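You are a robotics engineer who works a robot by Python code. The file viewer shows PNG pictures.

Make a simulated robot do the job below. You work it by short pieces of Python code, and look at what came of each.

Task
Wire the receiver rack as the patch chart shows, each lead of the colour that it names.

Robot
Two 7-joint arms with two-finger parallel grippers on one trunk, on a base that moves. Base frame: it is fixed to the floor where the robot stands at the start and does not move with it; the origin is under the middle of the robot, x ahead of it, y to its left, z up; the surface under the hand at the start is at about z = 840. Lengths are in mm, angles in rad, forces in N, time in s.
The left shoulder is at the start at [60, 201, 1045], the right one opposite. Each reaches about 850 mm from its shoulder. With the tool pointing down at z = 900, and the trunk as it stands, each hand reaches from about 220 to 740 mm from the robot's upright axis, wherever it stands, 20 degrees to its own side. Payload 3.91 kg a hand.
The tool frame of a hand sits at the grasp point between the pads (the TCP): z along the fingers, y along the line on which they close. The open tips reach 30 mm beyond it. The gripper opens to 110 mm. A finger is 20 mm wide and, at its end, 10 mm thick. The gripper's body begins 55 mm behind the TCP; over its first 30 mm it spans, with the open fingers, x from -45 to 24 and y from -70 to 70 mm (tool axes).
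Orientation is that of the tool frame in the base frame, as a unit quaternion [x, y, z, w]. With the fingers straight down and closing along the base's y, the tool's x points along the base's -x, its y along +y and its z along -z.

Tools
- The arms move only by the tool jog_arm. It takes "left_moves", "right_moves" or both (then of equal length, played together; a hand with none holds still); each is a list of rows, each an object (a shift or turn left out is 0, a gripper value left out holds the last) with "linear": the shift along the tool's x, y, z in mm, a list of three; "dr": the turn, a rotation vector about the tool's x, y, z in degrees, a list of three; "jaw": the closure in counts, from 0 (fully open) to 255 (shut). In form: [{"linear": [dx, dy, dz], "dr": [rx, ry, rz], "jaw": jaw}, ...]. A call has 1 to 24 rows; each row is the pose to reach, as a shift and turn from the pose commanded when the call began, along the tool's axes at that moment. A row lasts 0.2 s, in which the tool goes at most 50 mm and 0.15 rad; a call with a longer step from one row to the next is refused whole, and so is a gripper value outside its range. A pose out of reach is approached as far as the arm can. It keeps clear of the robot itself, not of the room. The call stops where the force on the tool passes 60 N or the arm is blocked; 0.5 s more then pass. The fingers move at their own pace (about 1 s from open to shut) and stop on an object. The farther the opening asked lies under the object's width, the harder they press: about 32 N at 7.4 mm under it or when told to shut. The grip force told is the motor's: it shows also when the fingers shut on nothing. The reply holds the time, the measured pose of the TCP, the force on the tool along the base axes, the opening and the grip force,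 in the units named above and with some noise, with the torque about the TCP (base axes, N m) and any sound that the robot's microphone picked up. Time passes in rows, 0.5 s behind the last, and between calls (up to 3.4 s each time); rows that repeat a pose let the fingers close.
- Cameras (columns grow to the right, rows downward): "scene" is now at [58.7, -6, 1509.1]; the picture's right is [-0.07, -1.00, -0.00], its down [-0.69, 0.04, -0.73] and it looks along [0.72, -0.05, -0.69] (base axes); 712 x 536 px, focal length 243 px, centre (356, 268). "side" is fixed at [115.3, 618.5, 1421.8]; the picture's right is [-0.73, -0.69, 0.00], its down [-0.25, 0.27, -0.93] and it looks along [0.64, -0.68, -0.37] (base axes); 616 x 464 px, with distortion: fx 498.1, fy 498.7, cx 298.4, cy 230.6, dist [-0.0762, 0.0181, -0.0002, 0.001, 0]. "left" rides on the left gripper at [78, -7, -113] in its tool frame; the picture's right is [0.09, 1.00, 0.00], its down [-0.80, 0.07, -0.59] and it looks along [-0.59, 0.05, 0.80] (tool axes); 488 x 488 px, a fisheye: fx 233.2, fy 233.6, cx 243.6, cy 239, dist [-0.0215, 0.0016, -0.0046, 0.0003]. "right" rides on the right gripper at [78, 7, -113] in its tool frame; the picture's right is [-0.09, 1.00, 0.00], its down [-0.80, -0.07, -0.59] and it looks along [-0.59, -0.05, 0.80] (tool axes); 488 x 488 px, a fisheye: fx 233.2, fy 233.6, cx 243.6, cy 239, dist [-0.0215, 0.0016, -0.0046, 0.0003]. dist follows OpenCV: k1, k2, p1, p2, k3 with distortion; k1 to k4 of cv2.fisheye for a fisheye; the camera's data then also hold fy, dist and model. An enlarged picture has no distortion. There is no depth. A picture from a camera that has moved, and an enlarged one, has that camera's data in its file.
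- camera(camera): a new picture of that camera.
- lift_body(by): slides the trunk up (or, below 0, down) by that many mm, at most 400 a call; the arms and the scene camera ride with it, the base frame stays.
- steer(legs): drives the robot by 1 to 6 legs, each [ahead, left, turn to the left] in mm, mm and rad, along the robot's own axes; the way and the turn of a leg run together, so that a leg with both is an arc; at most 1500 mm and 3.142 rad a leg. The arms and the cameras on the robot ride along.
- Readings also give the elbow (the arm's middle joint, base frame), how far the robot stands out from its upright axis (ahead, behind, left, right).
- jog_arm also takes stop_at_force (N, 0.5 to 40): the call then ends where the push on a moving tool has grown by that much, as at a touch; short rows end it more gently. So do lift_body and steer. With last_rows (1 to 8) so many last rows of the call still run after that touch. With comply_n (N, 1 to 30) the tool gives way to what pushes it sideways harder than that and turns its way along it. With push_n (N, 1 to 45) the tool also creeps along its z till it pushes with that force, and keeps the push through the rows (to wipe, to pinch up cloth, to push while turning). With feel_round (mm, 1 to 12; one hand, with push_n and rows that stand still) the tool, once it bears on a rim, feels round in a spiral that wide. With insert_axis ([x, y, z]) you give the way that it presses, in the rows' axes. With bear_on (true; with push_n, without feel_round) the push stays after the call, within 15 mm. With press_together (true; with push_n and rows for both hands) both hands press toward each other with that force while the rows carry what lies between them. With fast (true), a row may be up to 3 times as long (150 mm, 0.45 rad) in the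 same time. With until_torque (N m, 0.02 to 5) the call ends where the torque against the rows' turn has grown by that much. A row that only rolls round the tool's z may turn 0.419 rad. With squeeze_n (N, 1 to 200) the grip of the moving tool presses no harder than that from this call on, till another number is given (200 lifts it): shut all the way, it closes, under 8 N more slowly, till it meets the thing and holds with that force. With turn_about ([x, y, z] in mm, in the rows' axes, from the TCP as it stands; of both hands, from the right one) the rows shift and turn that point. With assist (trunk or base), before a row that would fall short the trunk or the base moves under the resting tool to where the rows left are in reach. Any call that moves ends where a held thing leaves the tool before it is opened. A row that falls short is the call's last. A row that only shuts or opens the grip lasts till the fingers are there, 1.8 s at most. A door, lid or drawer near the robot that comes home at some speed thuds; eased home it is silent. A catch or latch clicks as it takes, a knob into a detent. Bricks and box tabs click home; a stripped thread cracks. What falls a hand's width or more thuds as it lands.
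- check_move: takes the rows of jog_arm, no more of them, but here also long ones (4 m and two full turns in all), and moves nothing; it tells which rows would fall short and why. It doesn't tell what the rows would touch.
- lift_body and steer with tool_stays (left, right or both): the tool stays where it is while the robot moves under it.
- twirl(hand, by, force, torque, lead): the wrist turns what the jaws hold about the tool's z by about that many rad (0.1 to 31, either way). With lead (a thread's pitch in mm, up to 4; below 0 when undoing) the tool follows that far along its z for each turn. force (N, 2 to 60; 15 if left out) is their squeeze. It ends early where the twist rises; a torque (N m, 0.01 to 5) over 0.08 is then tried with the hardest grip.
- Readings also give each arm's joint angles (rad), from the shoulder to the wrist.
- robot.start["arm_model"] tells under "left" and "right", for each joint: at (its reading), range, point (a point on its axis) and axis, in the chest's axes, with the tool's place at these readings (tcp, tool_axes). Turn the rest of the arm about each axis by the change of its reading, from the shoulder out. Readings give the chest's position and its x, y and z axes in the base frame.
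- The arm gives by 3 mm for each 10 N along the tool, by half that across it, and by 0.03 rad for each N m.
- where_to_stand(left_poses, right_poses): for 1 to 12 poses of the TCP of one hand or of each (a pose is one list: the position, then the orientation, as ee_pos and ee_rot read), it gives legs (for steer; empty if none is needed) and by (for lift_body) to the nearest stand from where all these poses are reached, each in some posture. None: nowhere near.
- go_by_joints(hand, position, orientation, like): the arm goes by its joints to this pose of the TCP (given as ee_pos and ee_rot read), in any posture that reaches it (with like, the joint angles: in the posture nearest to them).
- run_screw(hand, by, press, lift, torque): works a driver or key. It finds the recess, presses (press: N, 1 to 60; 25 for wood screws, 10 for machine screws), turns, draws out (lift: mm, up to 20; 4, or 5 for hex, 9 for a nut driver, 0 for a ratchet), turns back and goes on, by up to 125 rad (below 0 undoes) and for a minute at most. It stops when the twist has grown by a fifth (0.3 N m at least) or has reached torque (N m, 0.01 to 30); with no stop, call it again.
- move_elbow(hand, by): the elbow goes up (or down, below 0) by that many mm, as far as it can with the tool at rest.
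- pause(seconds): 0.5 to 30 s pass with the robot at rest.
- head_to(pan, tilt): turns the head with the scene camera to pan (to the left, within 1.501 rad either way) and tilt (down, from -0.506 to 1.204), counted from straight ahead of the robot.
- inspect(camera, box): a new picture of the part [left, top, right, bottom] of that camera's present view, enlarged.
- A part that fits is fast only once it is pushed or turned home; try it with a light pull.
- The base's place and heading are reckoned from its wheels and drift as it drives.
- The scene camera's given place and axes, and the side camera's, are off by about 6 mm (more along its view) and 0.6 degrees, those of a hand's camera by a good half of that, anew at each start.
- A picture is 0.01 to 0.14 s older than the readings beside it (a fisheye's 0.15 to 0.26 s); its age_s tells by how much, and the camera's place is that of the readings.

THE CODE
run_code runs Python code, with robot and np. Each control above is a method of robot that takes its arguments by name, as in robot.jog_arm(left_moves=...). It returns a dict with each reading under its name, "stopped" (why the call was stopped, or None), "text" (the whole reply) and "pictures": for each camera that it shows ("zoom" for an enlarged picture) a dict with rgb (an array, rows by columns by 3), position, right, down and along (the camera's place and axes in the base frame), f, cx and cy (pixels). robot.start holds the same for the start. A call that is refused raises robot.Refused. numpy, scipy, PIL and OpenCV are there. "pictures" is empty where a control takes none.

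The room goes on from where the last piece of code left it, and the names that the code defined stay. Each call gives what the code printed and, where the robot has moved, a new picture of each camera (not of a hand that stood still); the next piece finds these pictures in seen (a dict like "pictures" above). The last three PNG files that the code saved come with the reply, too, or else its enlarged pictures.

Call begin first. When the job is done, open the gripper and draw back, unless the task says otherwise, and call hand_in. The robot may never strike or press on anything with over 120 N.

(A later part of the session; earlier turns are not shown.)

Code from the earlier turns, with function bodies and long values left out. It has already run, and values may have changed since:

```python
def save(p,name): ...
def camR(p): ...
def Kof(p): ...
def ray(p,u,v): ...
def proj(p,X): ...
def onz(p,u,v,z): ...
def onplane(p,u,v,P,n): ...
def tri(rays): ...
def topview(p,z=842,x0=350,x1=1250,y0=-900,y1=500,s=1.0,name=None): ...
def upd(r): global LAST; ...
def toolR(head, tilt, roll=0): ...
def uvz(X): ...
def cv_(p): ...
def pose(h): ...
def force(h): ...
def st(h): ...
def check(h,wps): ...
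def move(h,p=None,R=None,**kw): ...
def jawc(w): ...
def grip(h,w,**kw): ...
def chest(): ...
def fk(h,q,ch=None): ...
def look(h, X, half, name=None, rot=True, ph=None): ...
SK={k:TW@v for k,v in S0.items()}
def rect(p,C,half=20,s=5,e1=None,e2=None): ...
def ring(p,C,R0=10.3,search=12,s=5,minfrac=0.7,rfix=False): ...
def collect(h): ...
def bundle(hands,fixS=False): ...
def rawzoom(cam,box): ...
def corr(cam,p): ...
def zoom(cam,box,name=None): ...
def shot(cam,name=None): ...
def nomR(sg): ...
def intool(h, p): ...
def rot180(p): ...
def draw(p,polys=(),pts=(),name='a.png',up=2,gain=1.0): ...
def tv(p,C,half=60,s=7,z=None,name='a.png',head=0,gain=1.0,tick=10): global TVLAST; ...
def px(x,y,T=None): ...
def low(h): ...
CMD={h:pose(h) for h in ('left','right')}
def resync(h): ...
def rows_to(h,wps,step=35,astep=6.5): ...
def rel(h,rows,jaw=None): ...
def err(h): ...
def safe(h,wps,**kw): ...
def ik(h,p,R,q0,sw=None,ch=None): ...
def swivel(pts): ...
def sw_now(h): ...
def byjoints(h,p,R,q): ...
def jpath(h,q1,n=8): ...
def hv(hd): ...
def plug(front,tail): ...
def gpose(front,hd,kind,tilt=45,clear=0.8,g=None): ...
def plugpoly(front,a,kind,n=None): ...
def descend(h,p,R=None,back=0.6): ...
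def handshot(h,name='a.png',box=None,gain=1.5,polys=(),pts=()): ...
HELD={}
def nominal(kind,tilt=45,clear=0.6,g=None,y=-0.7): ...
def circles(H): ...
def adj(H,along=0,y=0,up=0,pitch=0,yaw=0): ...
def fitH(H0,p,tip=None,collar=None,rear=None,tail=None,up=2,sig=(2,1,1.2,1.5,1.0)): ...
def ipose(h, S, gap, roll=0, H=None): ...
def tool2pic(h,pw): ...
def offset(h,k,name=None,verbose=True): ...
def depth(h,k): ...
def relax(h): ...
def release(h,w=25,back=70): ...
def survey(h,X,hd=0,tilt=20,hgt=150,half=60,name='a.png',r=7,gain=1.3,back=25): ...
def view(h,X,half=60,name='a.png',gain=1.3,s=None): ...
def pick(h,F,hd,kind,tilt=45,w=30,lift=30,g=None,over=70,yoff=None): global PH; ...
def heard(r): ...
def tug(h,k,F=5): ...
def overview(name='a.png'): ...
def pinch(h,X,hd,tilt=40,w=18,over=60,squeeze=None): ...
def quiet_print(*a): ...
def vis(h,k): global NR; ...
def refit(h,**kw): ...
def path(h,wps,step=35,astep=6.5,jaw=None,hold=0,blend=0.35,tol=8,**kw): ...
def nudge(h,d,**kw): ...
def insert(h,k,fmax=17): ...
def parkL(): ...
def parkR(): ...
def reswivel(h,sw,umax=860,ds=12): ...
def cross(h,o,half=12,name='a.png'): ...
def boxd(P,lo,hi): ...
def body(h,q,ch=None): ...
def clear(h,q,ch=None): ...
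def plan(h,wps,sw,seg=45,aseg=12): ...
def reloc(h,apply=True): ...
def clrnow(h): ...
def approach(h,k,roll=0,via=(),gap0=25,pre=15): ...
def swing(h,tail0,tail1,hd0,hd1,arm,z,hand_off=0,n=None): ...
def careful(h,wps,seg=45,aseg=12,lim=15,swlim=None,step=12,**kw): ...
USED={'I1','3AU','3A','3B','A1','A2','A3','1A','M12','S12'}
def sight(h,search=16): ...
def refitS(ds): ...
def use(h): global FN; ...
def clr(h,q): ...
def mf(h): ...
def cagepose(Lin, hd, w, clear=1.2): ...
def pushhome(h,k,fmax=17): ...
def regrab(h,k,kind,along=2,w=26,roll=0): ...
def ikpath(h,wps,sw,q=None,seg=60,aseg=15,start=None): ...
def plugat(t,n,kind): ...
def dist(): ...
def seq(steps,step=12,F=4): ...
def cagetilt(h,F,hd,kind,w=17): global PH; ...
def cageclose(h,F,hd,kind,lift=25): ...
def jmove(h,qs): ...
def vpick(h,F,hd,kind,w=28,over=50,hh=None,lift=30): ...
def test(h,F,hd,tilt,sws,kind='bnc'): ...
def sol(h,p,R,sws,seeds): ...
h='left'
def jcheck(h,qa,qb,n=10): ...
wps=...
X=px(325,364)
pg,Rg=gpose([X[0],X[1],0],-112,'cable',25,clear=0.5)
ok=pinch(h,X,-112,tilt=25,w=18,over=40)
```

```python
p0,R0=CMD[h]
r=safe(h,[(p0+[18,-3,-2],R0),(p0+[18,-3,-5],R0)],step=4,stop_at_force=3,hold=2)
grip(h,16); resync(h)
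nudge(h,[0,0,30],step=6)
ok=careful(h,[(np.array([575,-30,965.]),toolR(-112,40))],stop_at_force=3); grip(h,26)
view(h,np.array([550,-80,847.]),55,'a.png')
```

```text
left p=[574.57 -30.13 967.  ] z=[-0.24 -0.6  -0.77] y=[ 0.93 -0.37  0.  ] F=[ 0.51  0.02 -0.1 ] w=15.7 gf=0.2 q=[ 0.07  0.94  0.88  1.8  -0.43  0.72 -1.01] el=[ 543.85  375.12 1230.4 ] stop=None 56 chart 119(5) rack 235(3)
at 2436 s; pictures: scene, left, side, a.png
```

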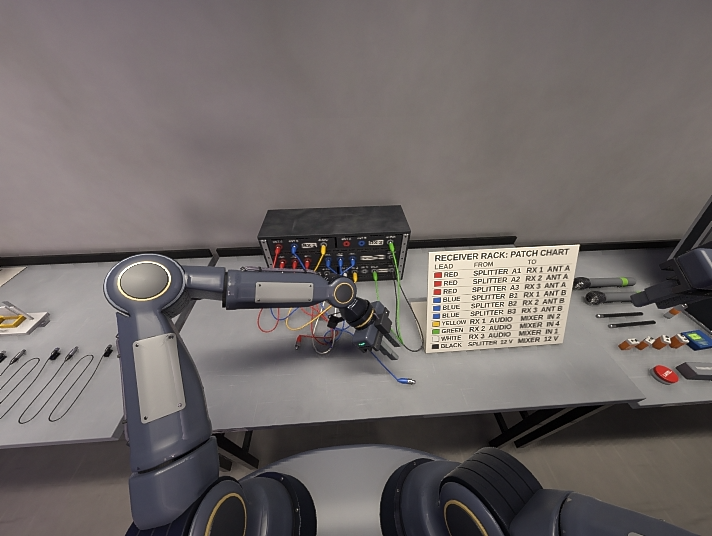

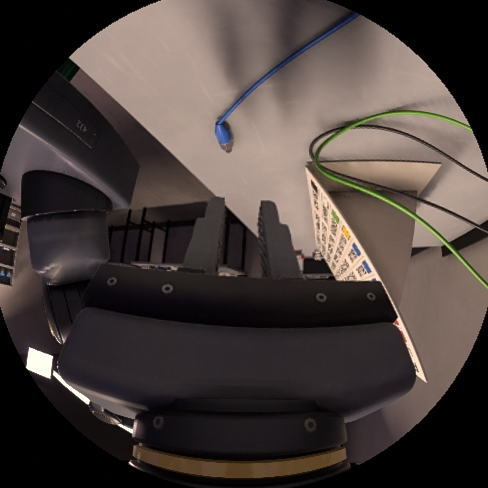

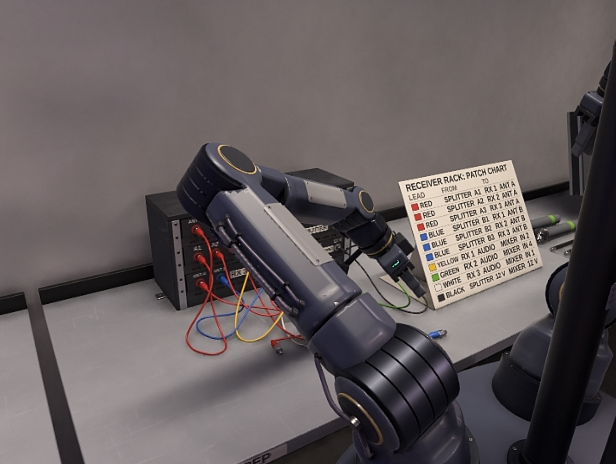

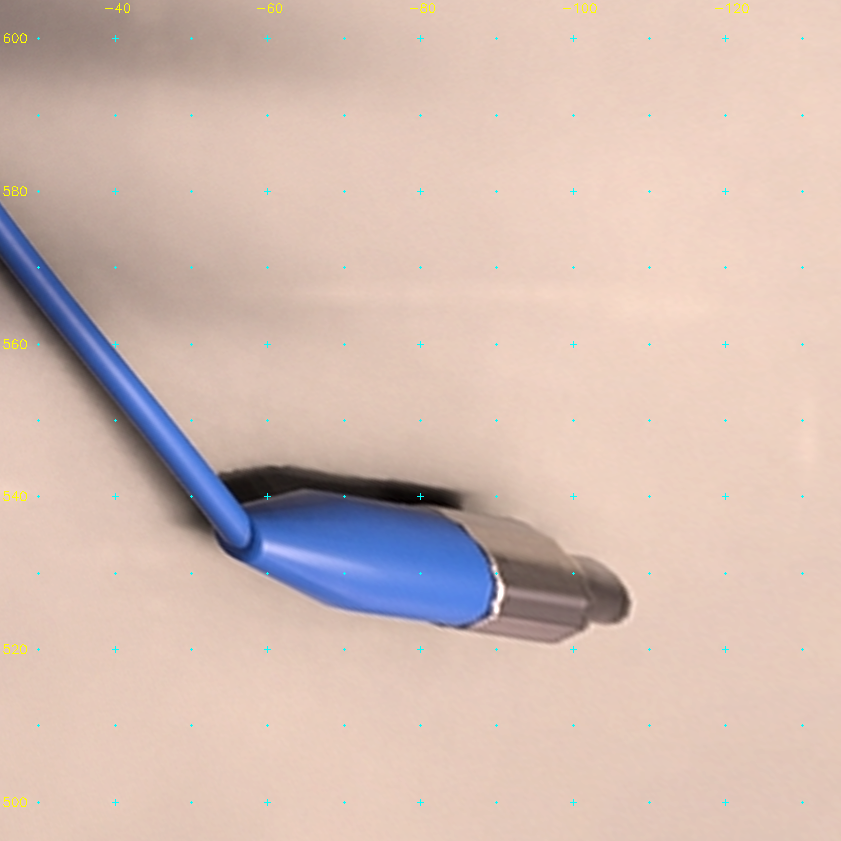

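```python
F,hd=plugat((243,538),(603,592),'bnc'); T=px(243,538); F2=T+38.2*hv(hd); print(F2)
pg,Rg=gpose(F2,hd,'bnc',45)
print(sw_now(h)); plan(h,[(pg+[0,0,60],Rg),(pg,Rg)],sw_now(h),seg=30)
print(check(h,[(pg+[0,0,60],Rg),(pg,Rg)]))
```

```text
F [528.8 -95.  847. ] hd -98.5 len 47.7
[528.88 -94.6  847.  ]
55.68301336173759
[561.26 -39.98 953.59] [ 0.06  0.96  0.87  1.87 -0.5   0.59 -0.89] 0 chart 118(5) rack 252(6)
[547.68 -49.91 941.49] [ 0.05  0.98  0.86  1.95 -0.63  0.45 -0.7 ] 0 chart 120(5) rack 269(6)
[534.09 -59.85 929.38] [ 0.03  1.01  0.84  2.01 -0.89  0.32 -0.38] 0 chart 122(5) rack 288(6)
[534.09 -59.85 899.38] [ 0.02  1.07  0.78  2.02 -1.02  0.27 -0.31] 0 chart 113(5) rack 288(6)
[534.09 -59.85 869.38] [ 0.02  1.14  0.72  2.01 -1.18  0.22 -0.21] 0 chart 105(5) rack 273(1)
every row is in reach
at 2436 s; pictures: scene, side
```

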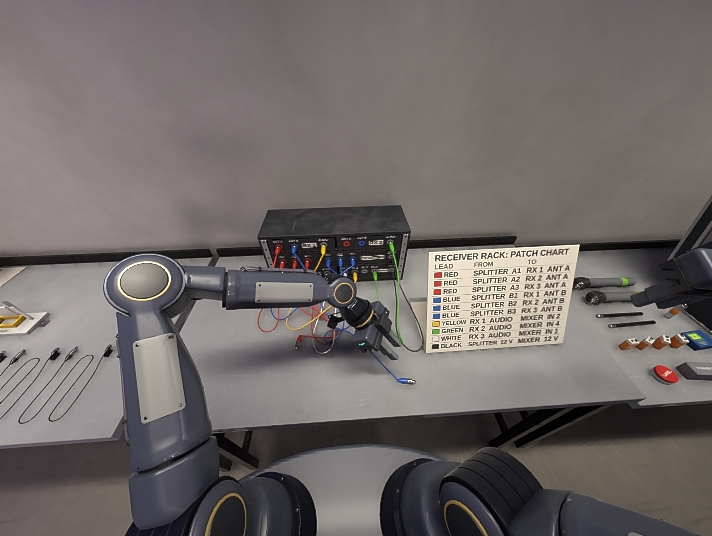

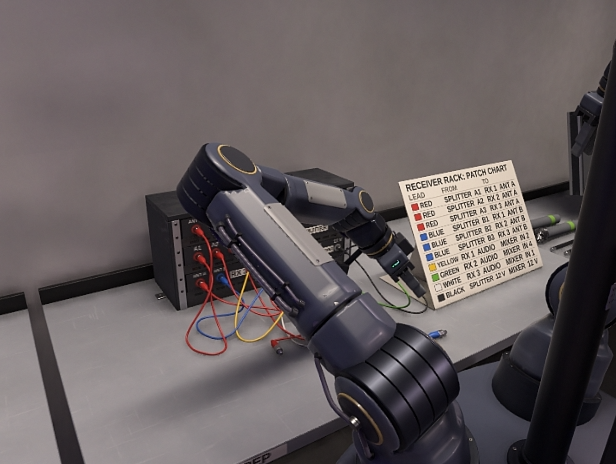

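```python
ok=careful(h,[(pg+[0,0,55],Rg)],stop_at_force=3)
if ok: pick(h,F2,hd,'bnc',tilt=45,w=26,over=40)
```

```text
left p=[534.53 -61.28 923.8 ] z=[-0.1  -0.7  -0.71] y=[ 0.99 -0.15  0.  ] F=[0.17 0.15 1.1 ] w=25.6 gf=0.1 q=[-0.08  0.93  0.68  2.01 -0.46  0.23 -0.77] el=[ 541.21  337.45 1250.7 ] stop=None 47 chart 120(5) rack 287(6)
STOPPED stopped in row 10 (left hand): the force on the tool changed by as much as 
touch 840.5
width 12.7
left p=[534.57 -59.   898.  ] z=[-0.11 -0.7  -0.71] y=[ 0.99 -0.15 -0.  ] F=[-0.24  0.15 -0.1 ] w=12.7 gf=32.2 q=[-0.08  0.99  0.63  2.02 -0.49  0.18 -0.79] el=[ 554.82  332.92 1232.2 ] stop=None 47
at 2446 s; pictures: scene, left, side, a.png, b.png
```

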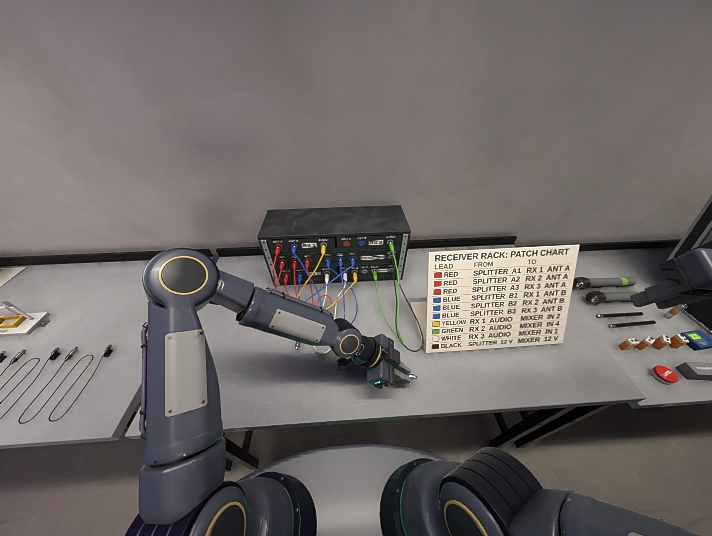

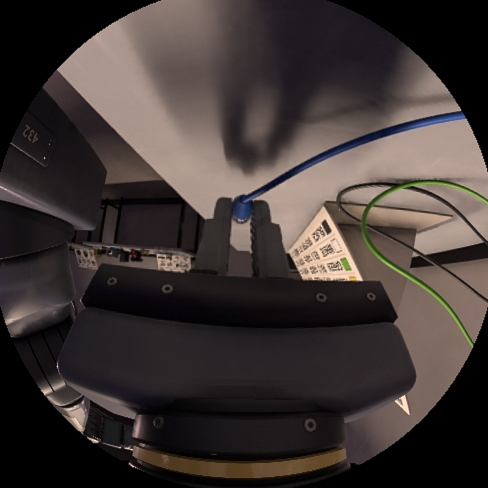

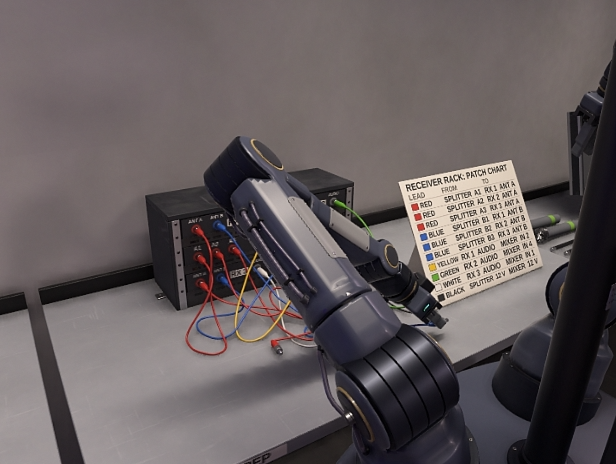

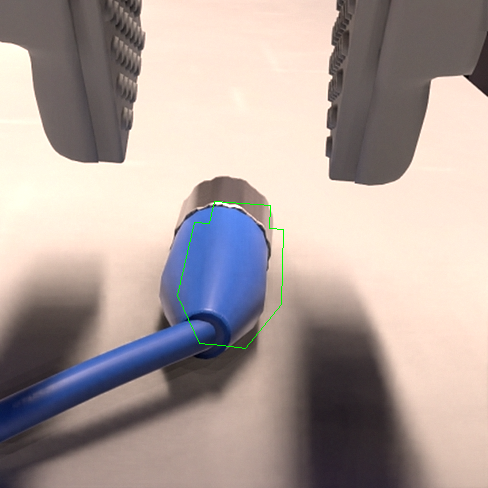

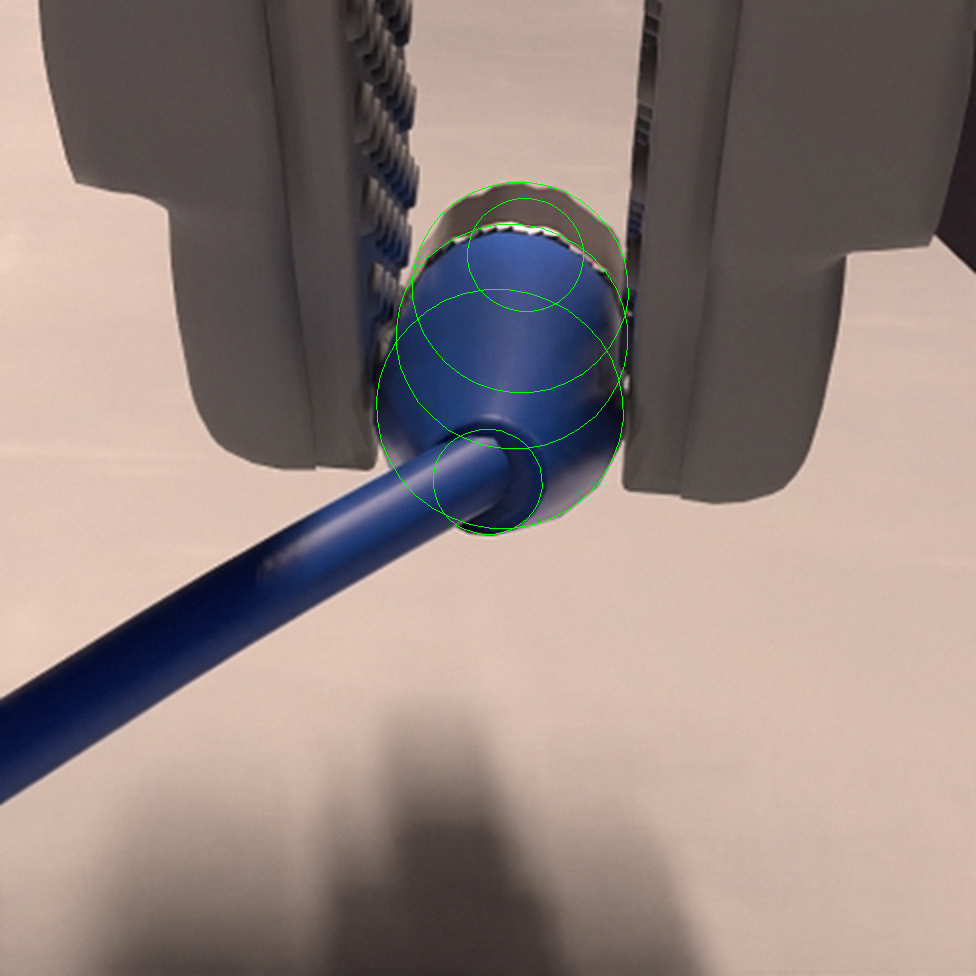

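```python
wps=[(np.array([565,-35,955.]),toolR(-100,25)),(np.array([625,10,1010.]),toolR(-70,15))]
ok=careful(h,wps,stop_at_force=3); print(ok,sw_now(h))
if ok:
    wps=[(np.array([690,30,1040.]),toolR(-25,25))]
    ok=careful(h,wps,stop_at_force=3); print(ok,sw_now(h))
overview('a.png')
```

```text
left p=[ 625.62    9.74 1010.9 ] z=[ 0.09 -0.25 -0.96] y=[ 0.94  0.34 -0.  ] F=[-0.    0.41 -0.3 ] w=12.7 gf=31.8 q=[-0.43  0.64  0.35  1.69 -0.44  0.89 -0.24] el=[ 455.33  301.24 1336.1 ] stop=None 28 chart 158(5) rack 207(5)
True 28.345480097522834
left p=[ 690.77   30.77 1040.1 ] z=[ 0.38 -0.18 -0.91] y=[ 0.42  0.91 -0.  ] F=[ 0.58  0.15 -0.5 ] w=12.7 gf=31.8 q=[-0.66  0.58  0.02  1.67 -0.55  0.74  0.55] el=[ 421.25  280.04 1356.1 ] stop=None 18 chart 134(5) rack 184(5)
True 17.59577117505921
at 2461 s; pictures: scene, left, side, a.png
```

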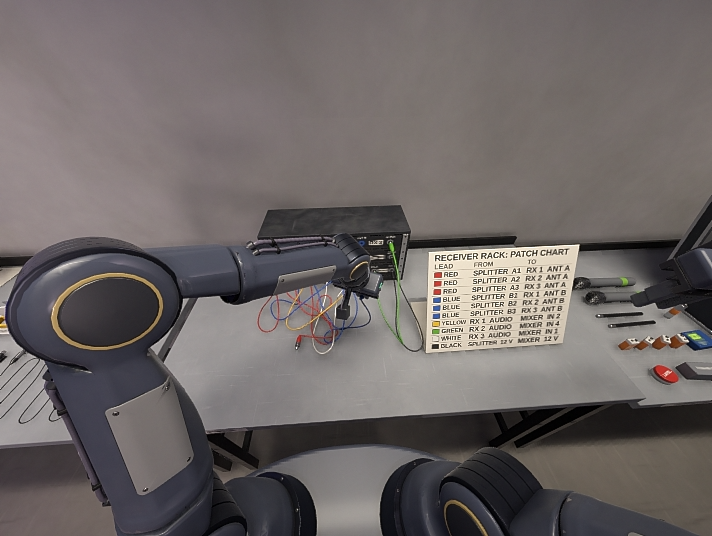

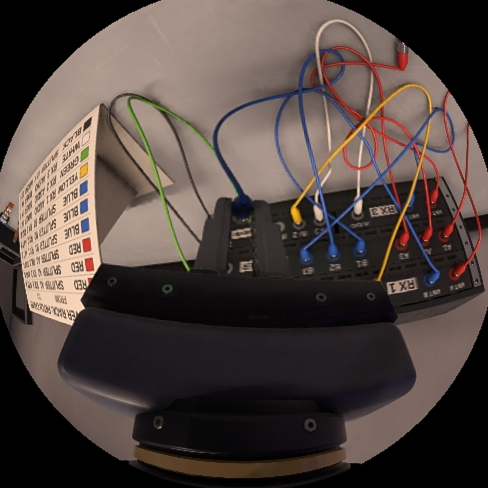

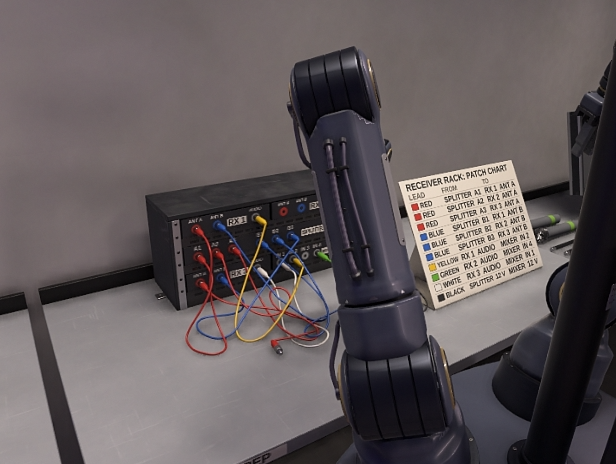

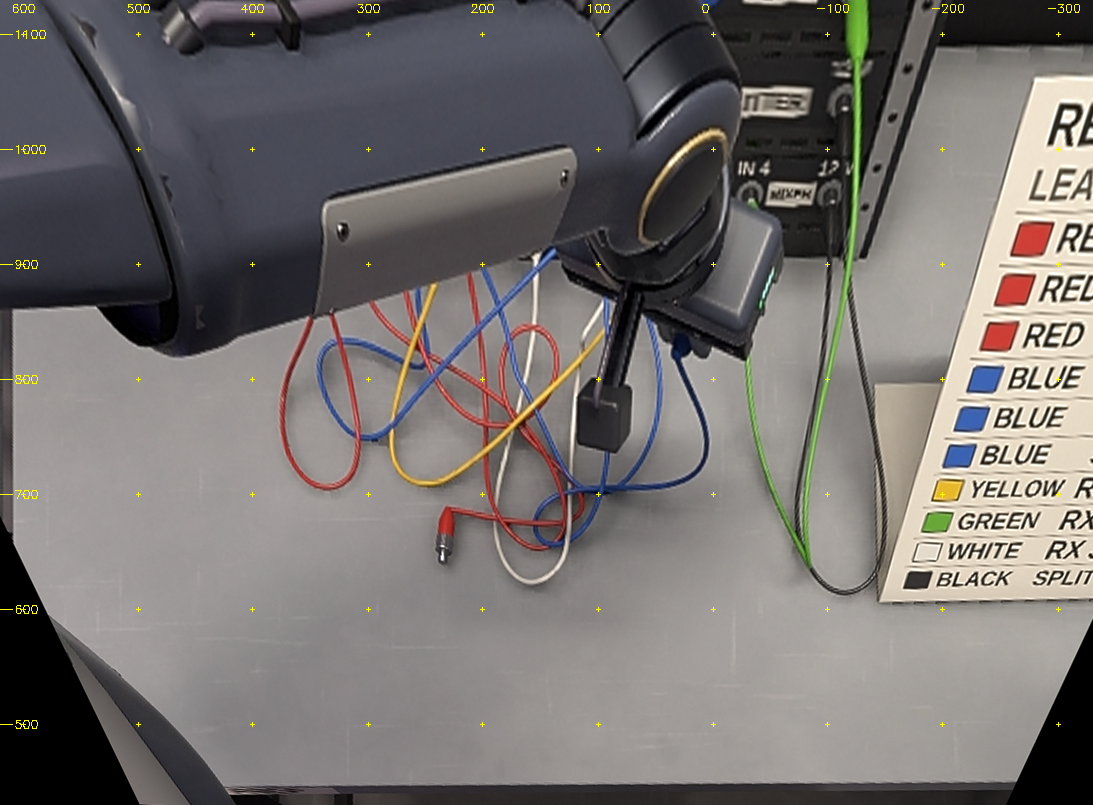

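```python
reswivel(h,38); resync(h)
wps=[(np.array([745,20,1060.]),toolR(0,45))]
ok=careful(h,wps,stop_at_force=3); print(ok,sw_now(h))
if sw_now(h)<24: reswivel(h,32); resync(h)
ok=careful(h,[(np.array([790,13,1058.]),toolR(0,45))],stop_at_force=3)
PH=handshot(h,'b.png',polys=circles(HELD[h])); print(SK['2B'])
```

```text
30 [-0.4   0.61  0.38  1.66 -0.81  0.85  0.72] 0.0 dev 3.8
38 [-0.25  0.66  0.61  1.66 -0.96  0.94  0.81] 0.0 dev 2.0
left p=[ 689.77   29.8  1038.1 ] z=[ 0.38 -0.18 -0.91] y=[0.43 0.9  0.  ] F=[-0.07 -0.12 -0.3 ] w=12.7 gf=31.8 q=[-0.27  0.65  0.57  1.66 -0.94  0.92  0.79] el=[ 471.   326.8 1324.7] stop=None 37
left p=[ 743.69   19.88 1061.4 ] z=[ 0.71  0.   -0.7 ] y=[-0.  1.  0.] F=[ 0.1  -0.39 -0.1 ] w=12.7 gf=31.4 q=[-0.54  0.7   0.31  1.63 -1.38  0.93  1.55] el=[ 460.76  273.74 1336.7 ] stop=None 27 chart 98(5) rack 186(5)
True 26.73533794591838
left p=[ 791.81   13.36 1059.6 ] z=[ 0.71  0.   -0.7 ] y=[-0.  1.  0.] F=[ 0.12 -0.07 -0.4 ] w=12.7 gf=32.1 q=[-0.51  0.8   0.29  1.46 -1.35  0.91  1.44] el=[ 483.37  259.6  1314.8 ] stop=None 28 chart 83(6) rack 139(5)
[ 909.73   13.28 1027.69]
at 2470 s; pictures: scene, left, side, b.png
```

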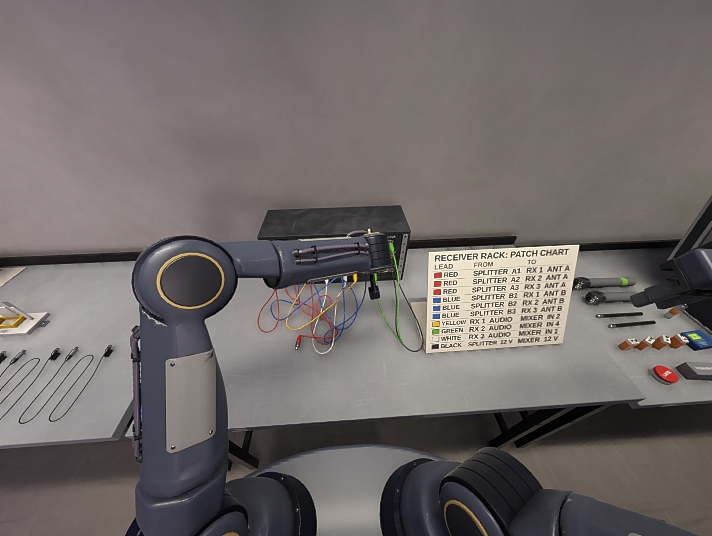

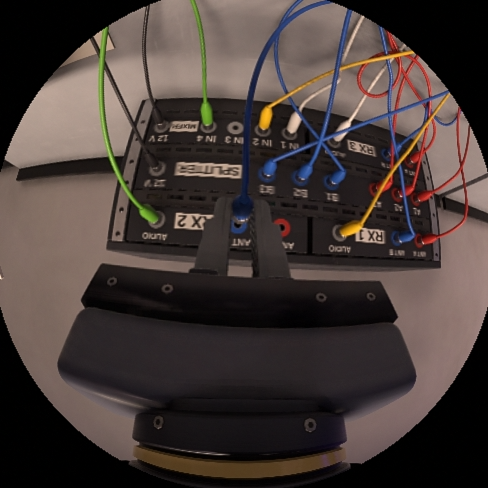

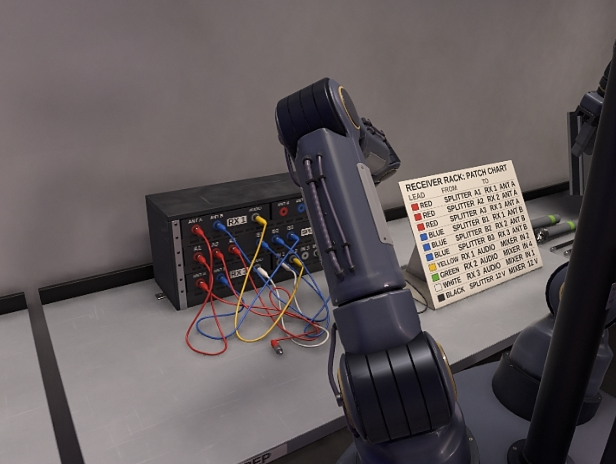

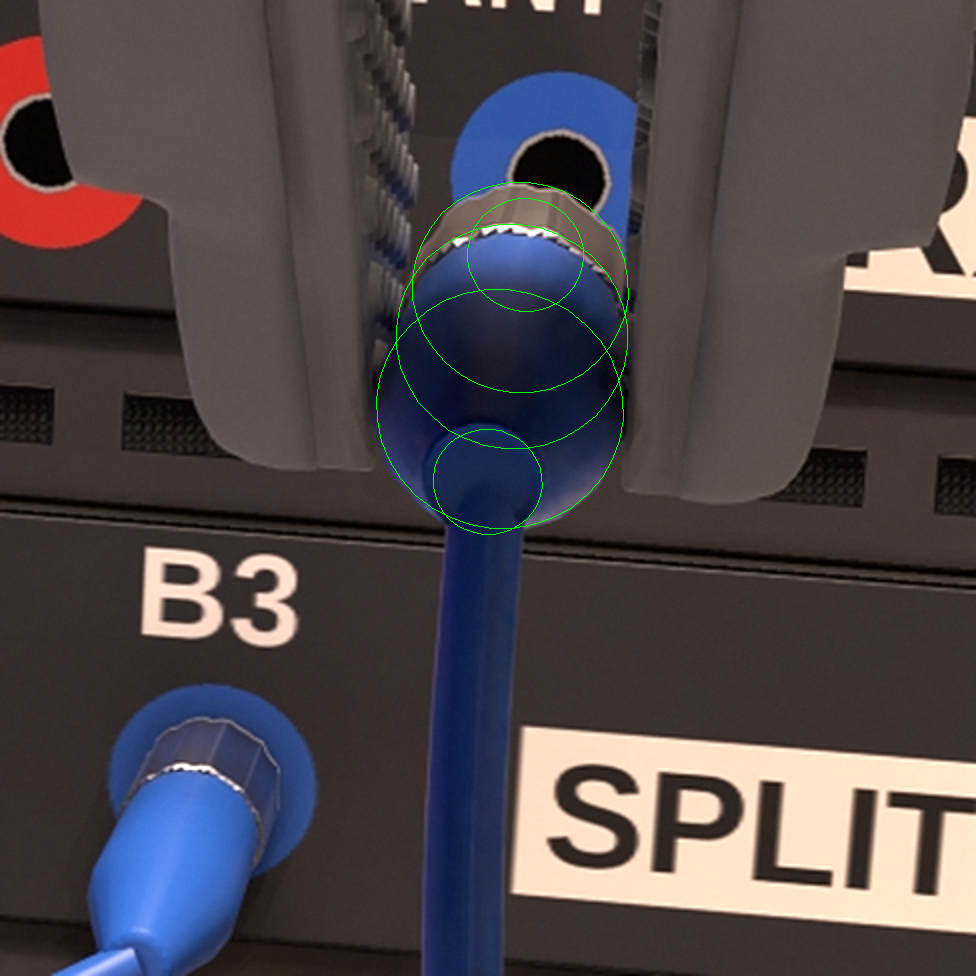

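```python
refit(h,collar=(521,184),rear=(511,227),tail=(483,481))
ok=approach(h,'2B',pre=8)
print(ok,clrnow(h))
```

```text
adj along,y,up,pitch,yaw [ 0.04  0.1  -0.09 -0.28 -0.42] res [-0.09  0.27  0.06 -0.39  0.03  0.11]
2B gap 25.8 lat [-0.33  0.58] frac 0.47 nb 6 [-0.43  0.46] axis err deg [-0.11 -0.01]
2B gap 9.7 lat [-0.01 -0.4 ] frac 0.32 nb 5 [-0.25 -0.42] axis err deg [ 0.2  -0.29]
2B gap 1.8 lat [ 0.6  -0.04] frac 0.29 nb 4 [0.69 0.29] axis err deg [ 0.2  -0.29]
2B gap 3.2 lat [-0.4  -0.34] frac 0.29 nb 4 [-0.42 -0.46] axis err deg [ 0.26 -0.29]
2B gap 3.3 lat [-0.4  -0.36] frac 0.29 nb 4 [-0.42 -0.48] axis err deg [ 0.26 -0.29]
left p=[ 861.2    13.29 1049.5 ] z=[ 0.71  0.   -0.71] y=[-0.01  1.   -0.  ] F=[-0.1   0.39 -0.6 ] w=12.7 gf=31.6 q=[-0.46  0.95  0.29  1.19 -1.3   0.89  1.25] el=[ 518.2  244.8 1280. ] stop=None 30
True chart 84(6) rack 71(5)
at 2476 s; pictures: scene, left, side, a.png
```

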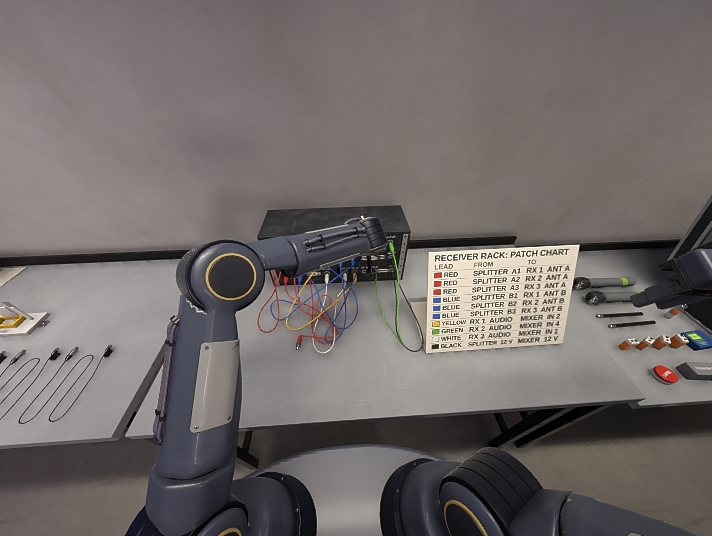

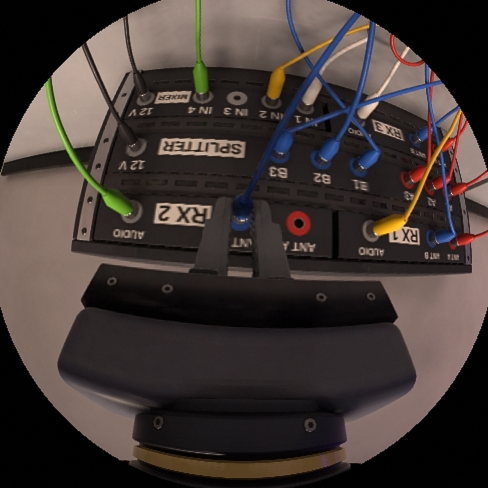

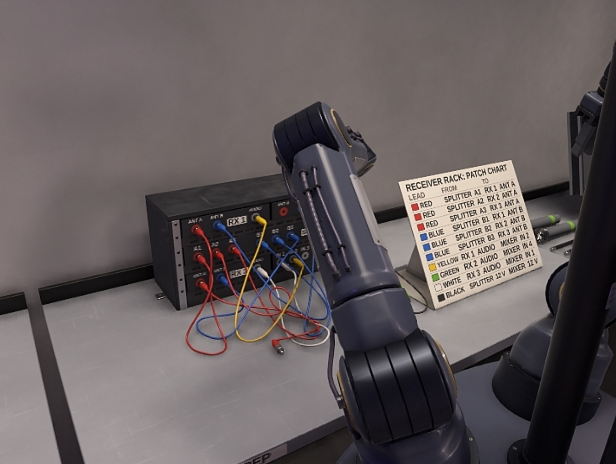

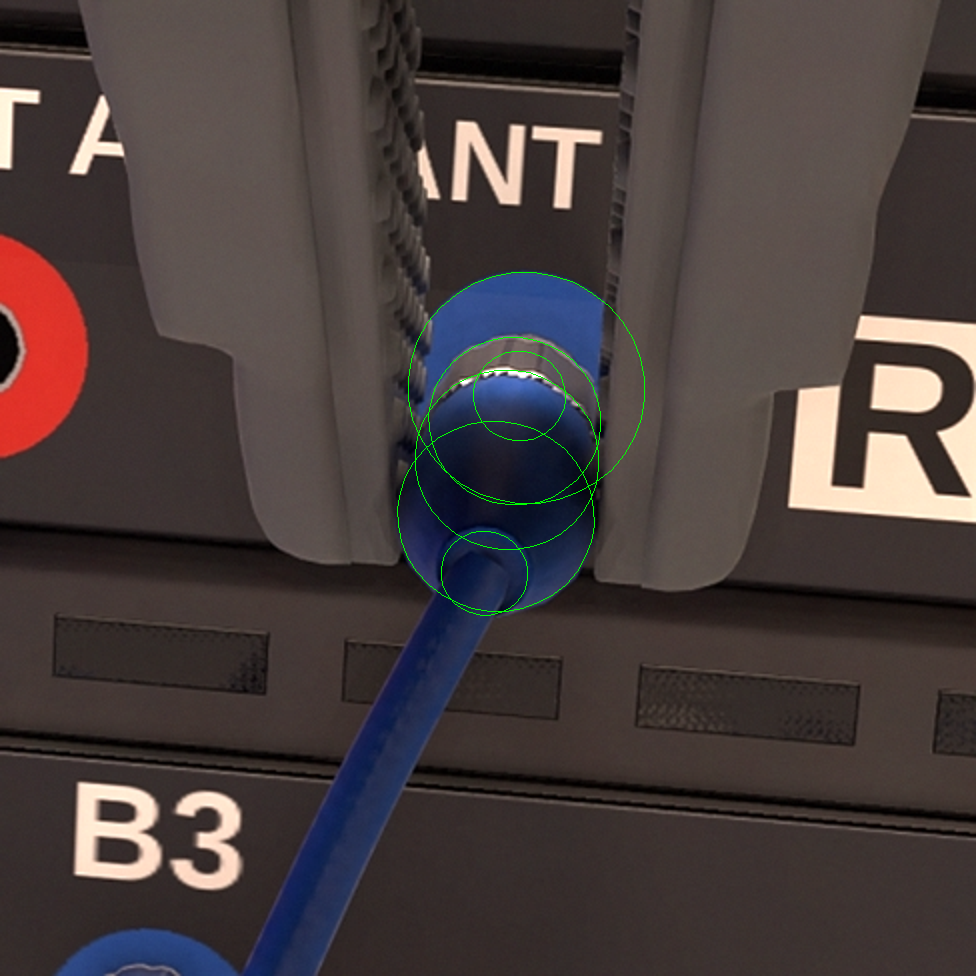

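```python
ok=insert(h,'2B')
if ok: tug(h,'2B')
g,l=offset(h,'2B','a.png')
```

```text
entry 5.78 [-4.45  0.88 -1.32]
6.89 [-6.85  1.02  0.37]
8.15 [-9.7   2.38 -0.14]
9.93 [-9.37  1.39 -0.67]
>> heard: snap
12.43 [-9.89  1.07 -0.32]
12.98 [-14.22   2.4   -0.45]
13.02 [-16.44   3.15  -0.47]
13.0 [-20.5    2.4   -0.78]
tug 13.0 -> 13.05 [ 2.12 -3.57  0.03]
2B gap -14.9 lat [-1.22  0.89] frac 0.29 nb 3 [-0.87  0.98] axis err deg [-0.08 -0.02]
at 2494 s; pictures: scene, left, side, a.png
```

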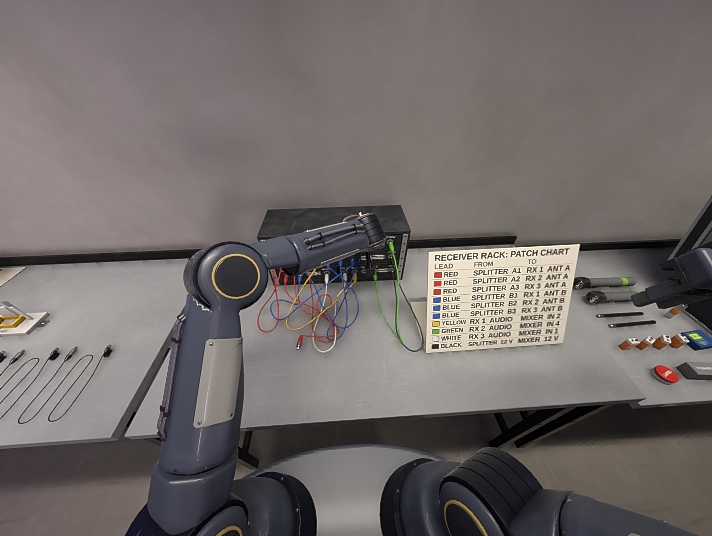

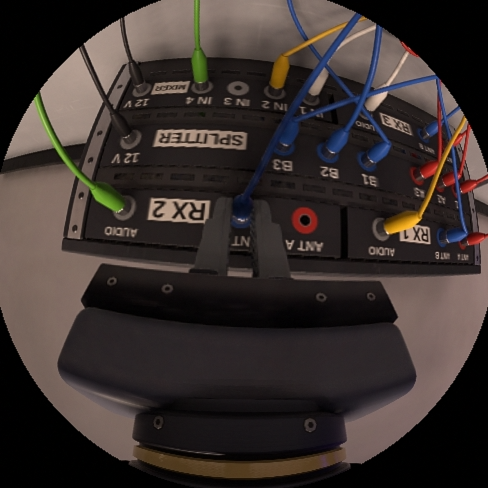

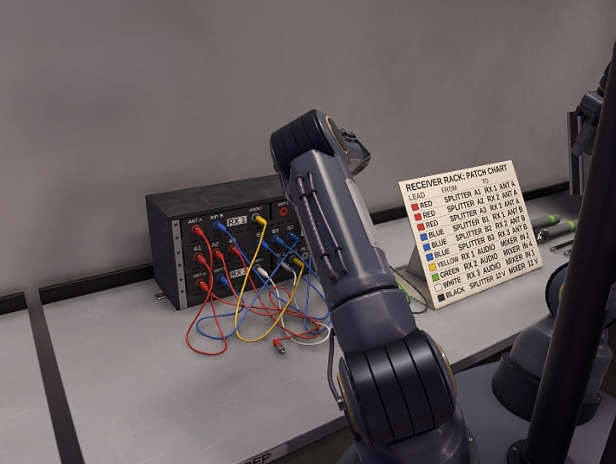

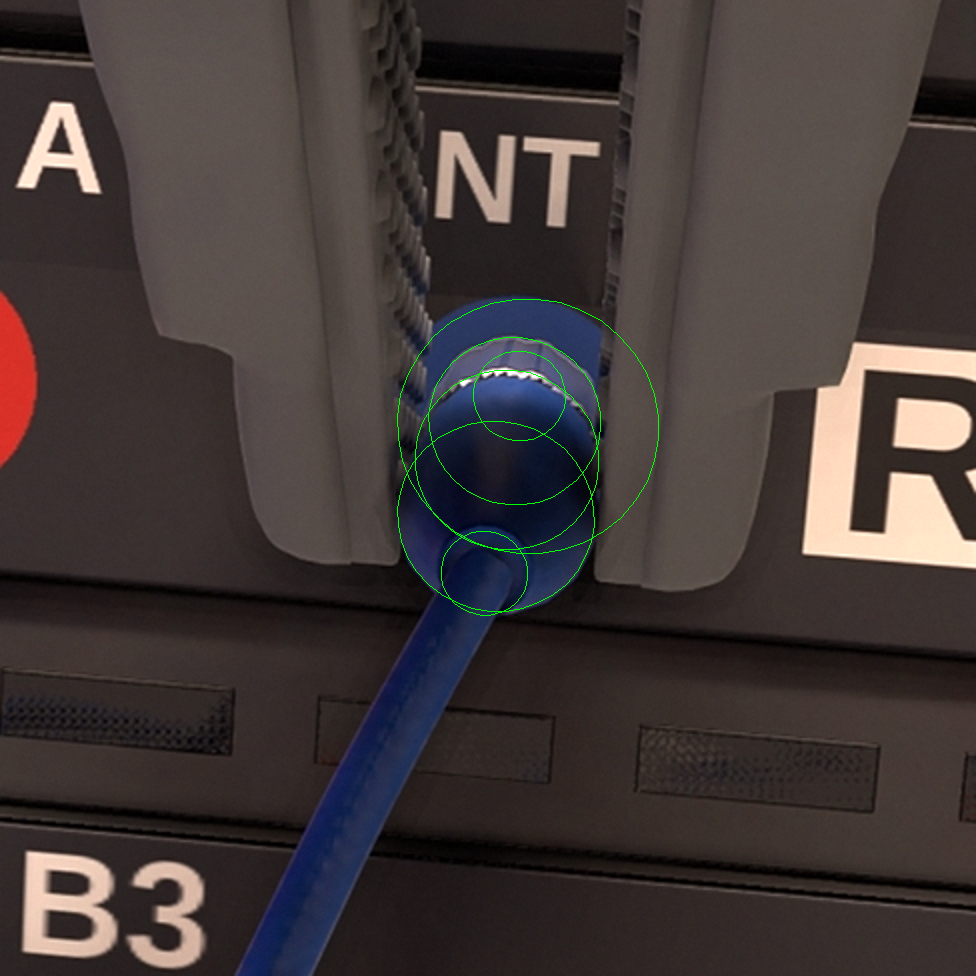

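```python
release(h,w=24); USED.add('2B')
r=careful(h,[(np.array([760,90,1130.]),toolR(0,35)),(np.array([720,400,1130.]),toolR(10,15))],stop_at_force=4,step=25)
overview('a.png')
p=zoom('scene',[275,290,375,365]); save(p,'b.png')
view(h,np.array([700,180,847.]),110,'c.png')
```

```text
left p=[ 719.35  400.85 1132.3 ] z=[ 0.25  0.04 -0.97] y=[-0.18  0.98 -0.  ] F=[-0.    0.41 -0.4 ] w=24.1 gf=0.0 q=[ 0.27  0.26  0.34  1.42 -0.51  1.25  0.28] el=[ 354.24  420.69 1352.2 ] stop=None 31 chart 475(6) rack 198(5)
at 2523 s; pictures: scene, left, side, a.png, b.png, c.png
```

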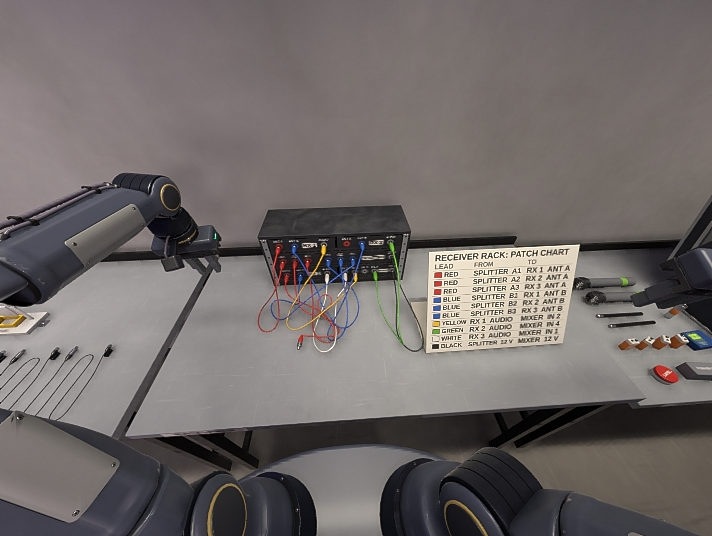

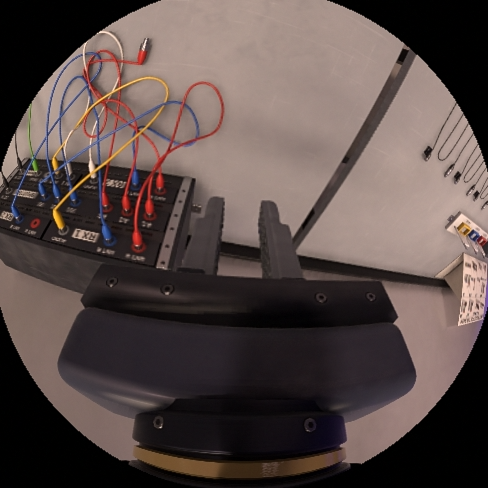

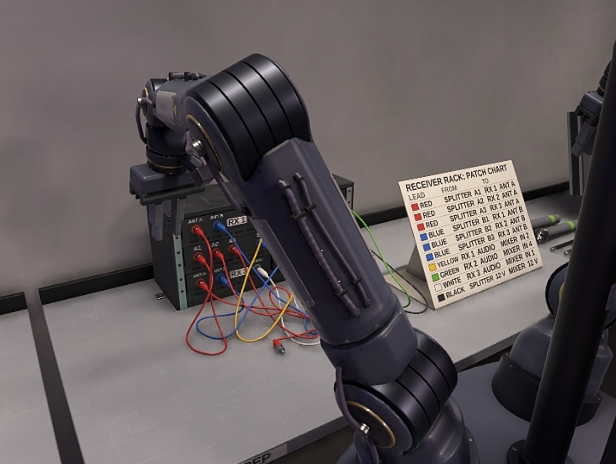

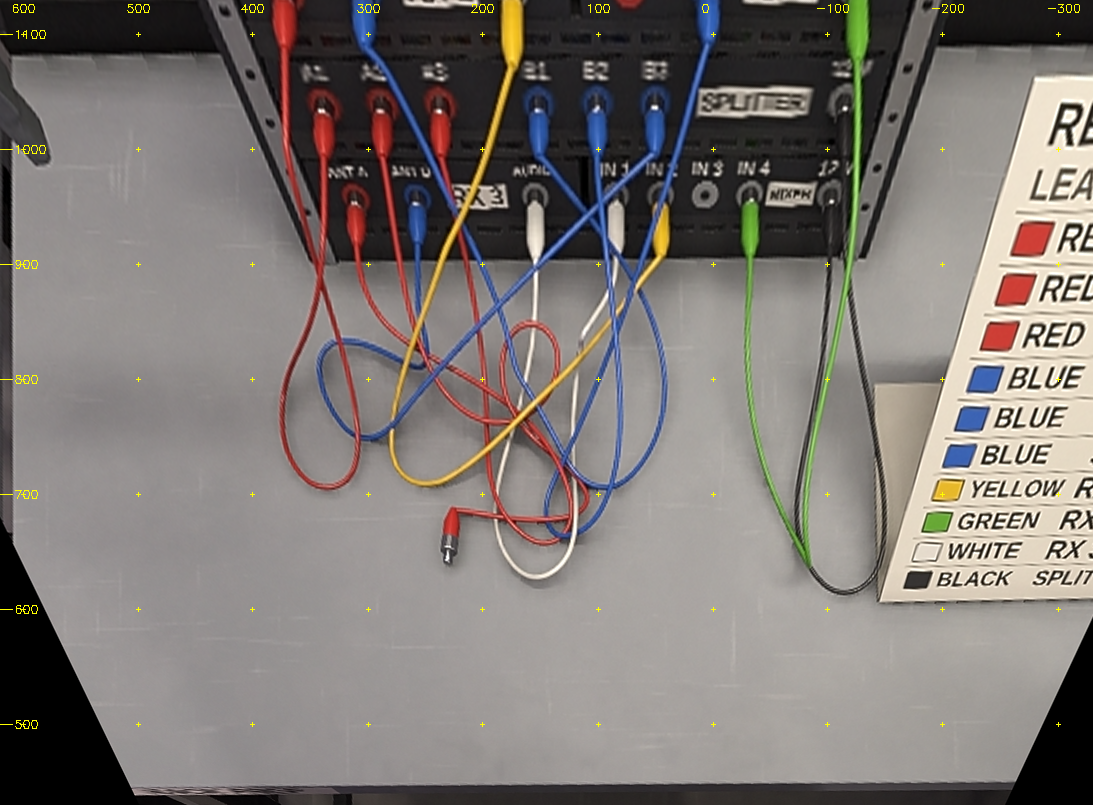

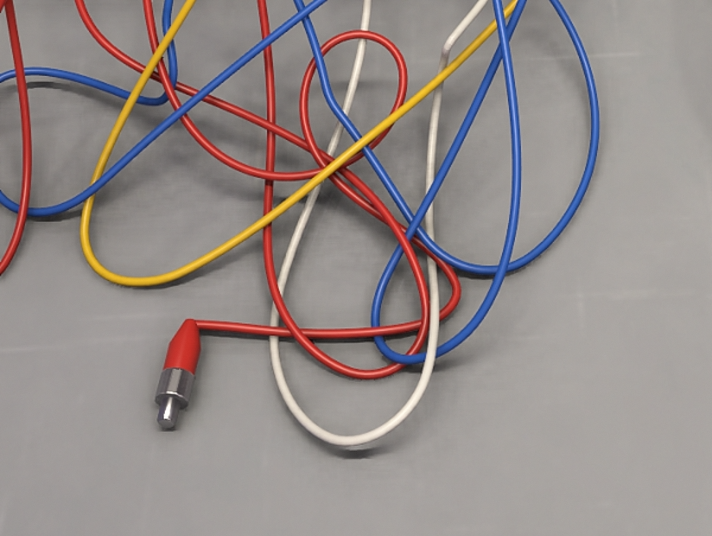

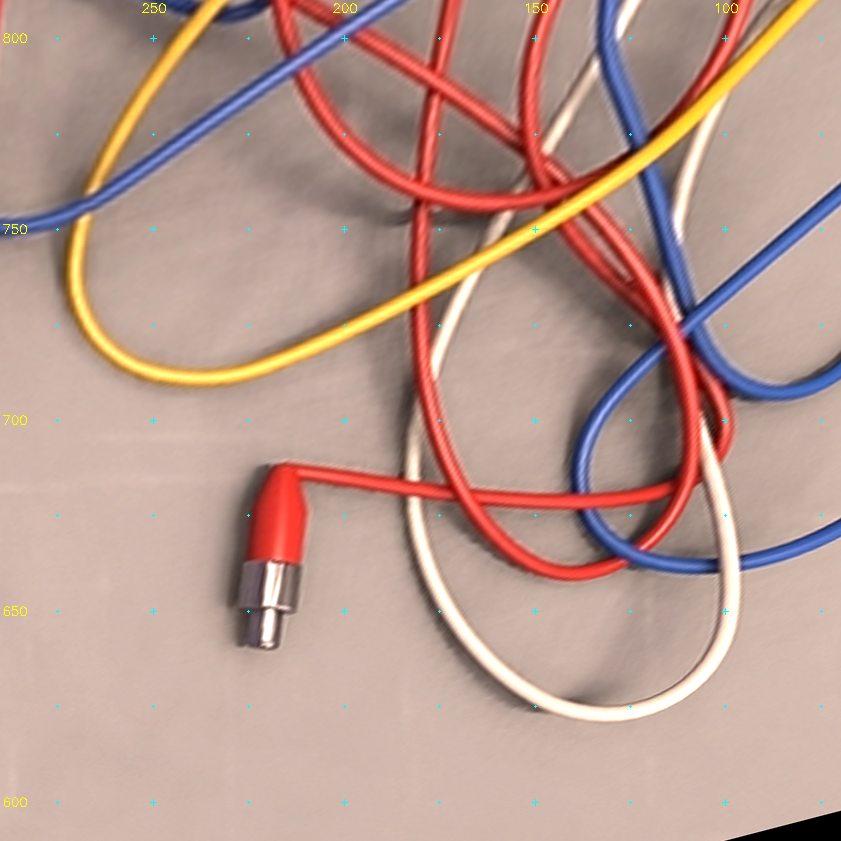

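```python
SL=[[0.2,0.7,0.37,1.8,-0.8,1.0,2.5],[0.3,0.5,0.3,2.1,-2.0,0.6,2.3],[0.2,0.7,0.37,1.8,-0.3,0.7,-2.5]]
Fr=np.array([650,219,847.])
p,R=gpose(Fr,175,'bnc',0); print('vert',p); sol('left',p,R,[20,35,50],SL[:1]); sol('left',p,R,[20,35,50],SL[2:])
for hd_ in (20,35,50,65):
    for T_ in ([650,290],[680,330]):
        F_=np.array([*T_,847.])+38.2*hv(hd_)
        p,R=gpose(F_,hd_,'bnc',45); print('hd',hd_,T_,p.round()); sol('left',p,R,[15,35],SL[:2])
```

```text
vert [670.92 217.17 871.1 ]
left 20 none
left 35 none
left 50 none
left sw 20 20 [-0.18  0.73  0.01  1.8  -0.52  0.76 -2.64] 0.0 [285. 121.] el [ 493.  336. 1303.]
left sw 35 35 [ 0.1   0.77  0.39  1.8  -0.83  0.89 -2.41] 0.0 [285. 121.] el [ 505.  394. 1273.]
left sw 50 50 [ 0.33  0.87  0.72  1.8  -1.07  1.06 -2.26] 0.0 [285. 121.] el [ 516.  441. 1228.]
hd 20 [650, 290] [653. 291. 869.]
left sw 15 15 [-0.25  0.7  -0.14  2.35 -2.39  0.82  2.73] 0.0 [342. 243.] el [ 484.  326. 1313.]
left sw 35 35 [ 0.22  0.74  0.38  2.35 -2.32  1.06  2.44] 0.0 [342. 243.] el [ 494.  419. 1270.]
hd 20 [680, 330] [683. 331. 869.]
left sw 15 15 [-0.1   0.67 -0.15  2.27 -2.49  0.72  2.66] 0.0 [378. 213.] el [ 480.  358. 1309.]
left sw 35 35 [ 0.37  0.7   0.4   2.27 -2.38  0.94  2.32] 0.0 [378. 213.] el [ 475.  451. 1267.]
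hd 35 [650, 290] [653. 292. 869.]
left sw 15 15 [-0.34  0.75 -0.12  2.27 -2.02  0.89  2.72] 0.0 [329. 226.] el [ 491.  300. 1309.]
left sw 35 35 [ 0.09  0.79  0.37  2.27 -2.05  1.18  2.55] 0.0 [329. 226.] el [ 512.  391. 1267.]
hd 35 [680, 330] [683. 332. 869.]
left sw 15 15 [-0.2   0.72 -0.13  2.2  -2.11  0.82  2.63] 0.0 [360. 196.] el [ 491.  333. 1306.]
left sw 35 35 [ 0.24  0.76  0.38  2.2  -2.13  1.09  2.43] 0.0 [360. 196.] el [ 497.  424. 1264.]
hd 50 [650, 290] [652. 292. 869.]
left sw 15 15 [-0.39  0.81 -0.1   2.16 -1.7   0.97  2.69] 0.0 [298. 210.] el [ 498.  282. 1303.]
left sw 35 35 [ 0.01  0.84  0.36  2.16 -1.81  1.28  2.63] 0.0 [298. 210.] el [ 524.  368. 1262.]
hd 50 [680, 330] [682. 332. 869.]
left sw 15 15 [-0.26  0.78 -0.12  2.1  -1.78  0.91  2.6 ] 0.0 [327. 180.] el [ 501.  313. 1299.]
left sw 35 35 [ 0.14  0.81  0.36  2.1  -1.89  1.21  2.51] 0.0 [327. 180.] el [ 514.  401. 1258.]
hd 65 [650, 290] [651. 293. 869.]
left sw 15 15 [-0.4   0.85 -0.09  2.03 -1.43  1.06  2.68] 0.0 [269. 196.] el [ 507.  270. 1295.]
left sw 35 35 [-0.03  0.89  0.35  2.03 -1.6   1.36  2.7 ] 0.0 [269. 196.] el [ 535.  353. 1255.]
hd 65 [680, 330] [681. 333. 869.]
left sw 15 15 [-0.29  0.83 -0.11  1.97 -1.5   1.02  2.59] 0.0 [301. 166.] el [ 512.  300. 1290.]
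left sw 35 35 [ 0.08  0.87  0.35  1.97 -1.67  1.32  2.58] 0.0 [301. 166.] el [ 528.  383. 1251.]
at 2523 s; pictures: none, as the robot has not moved
```

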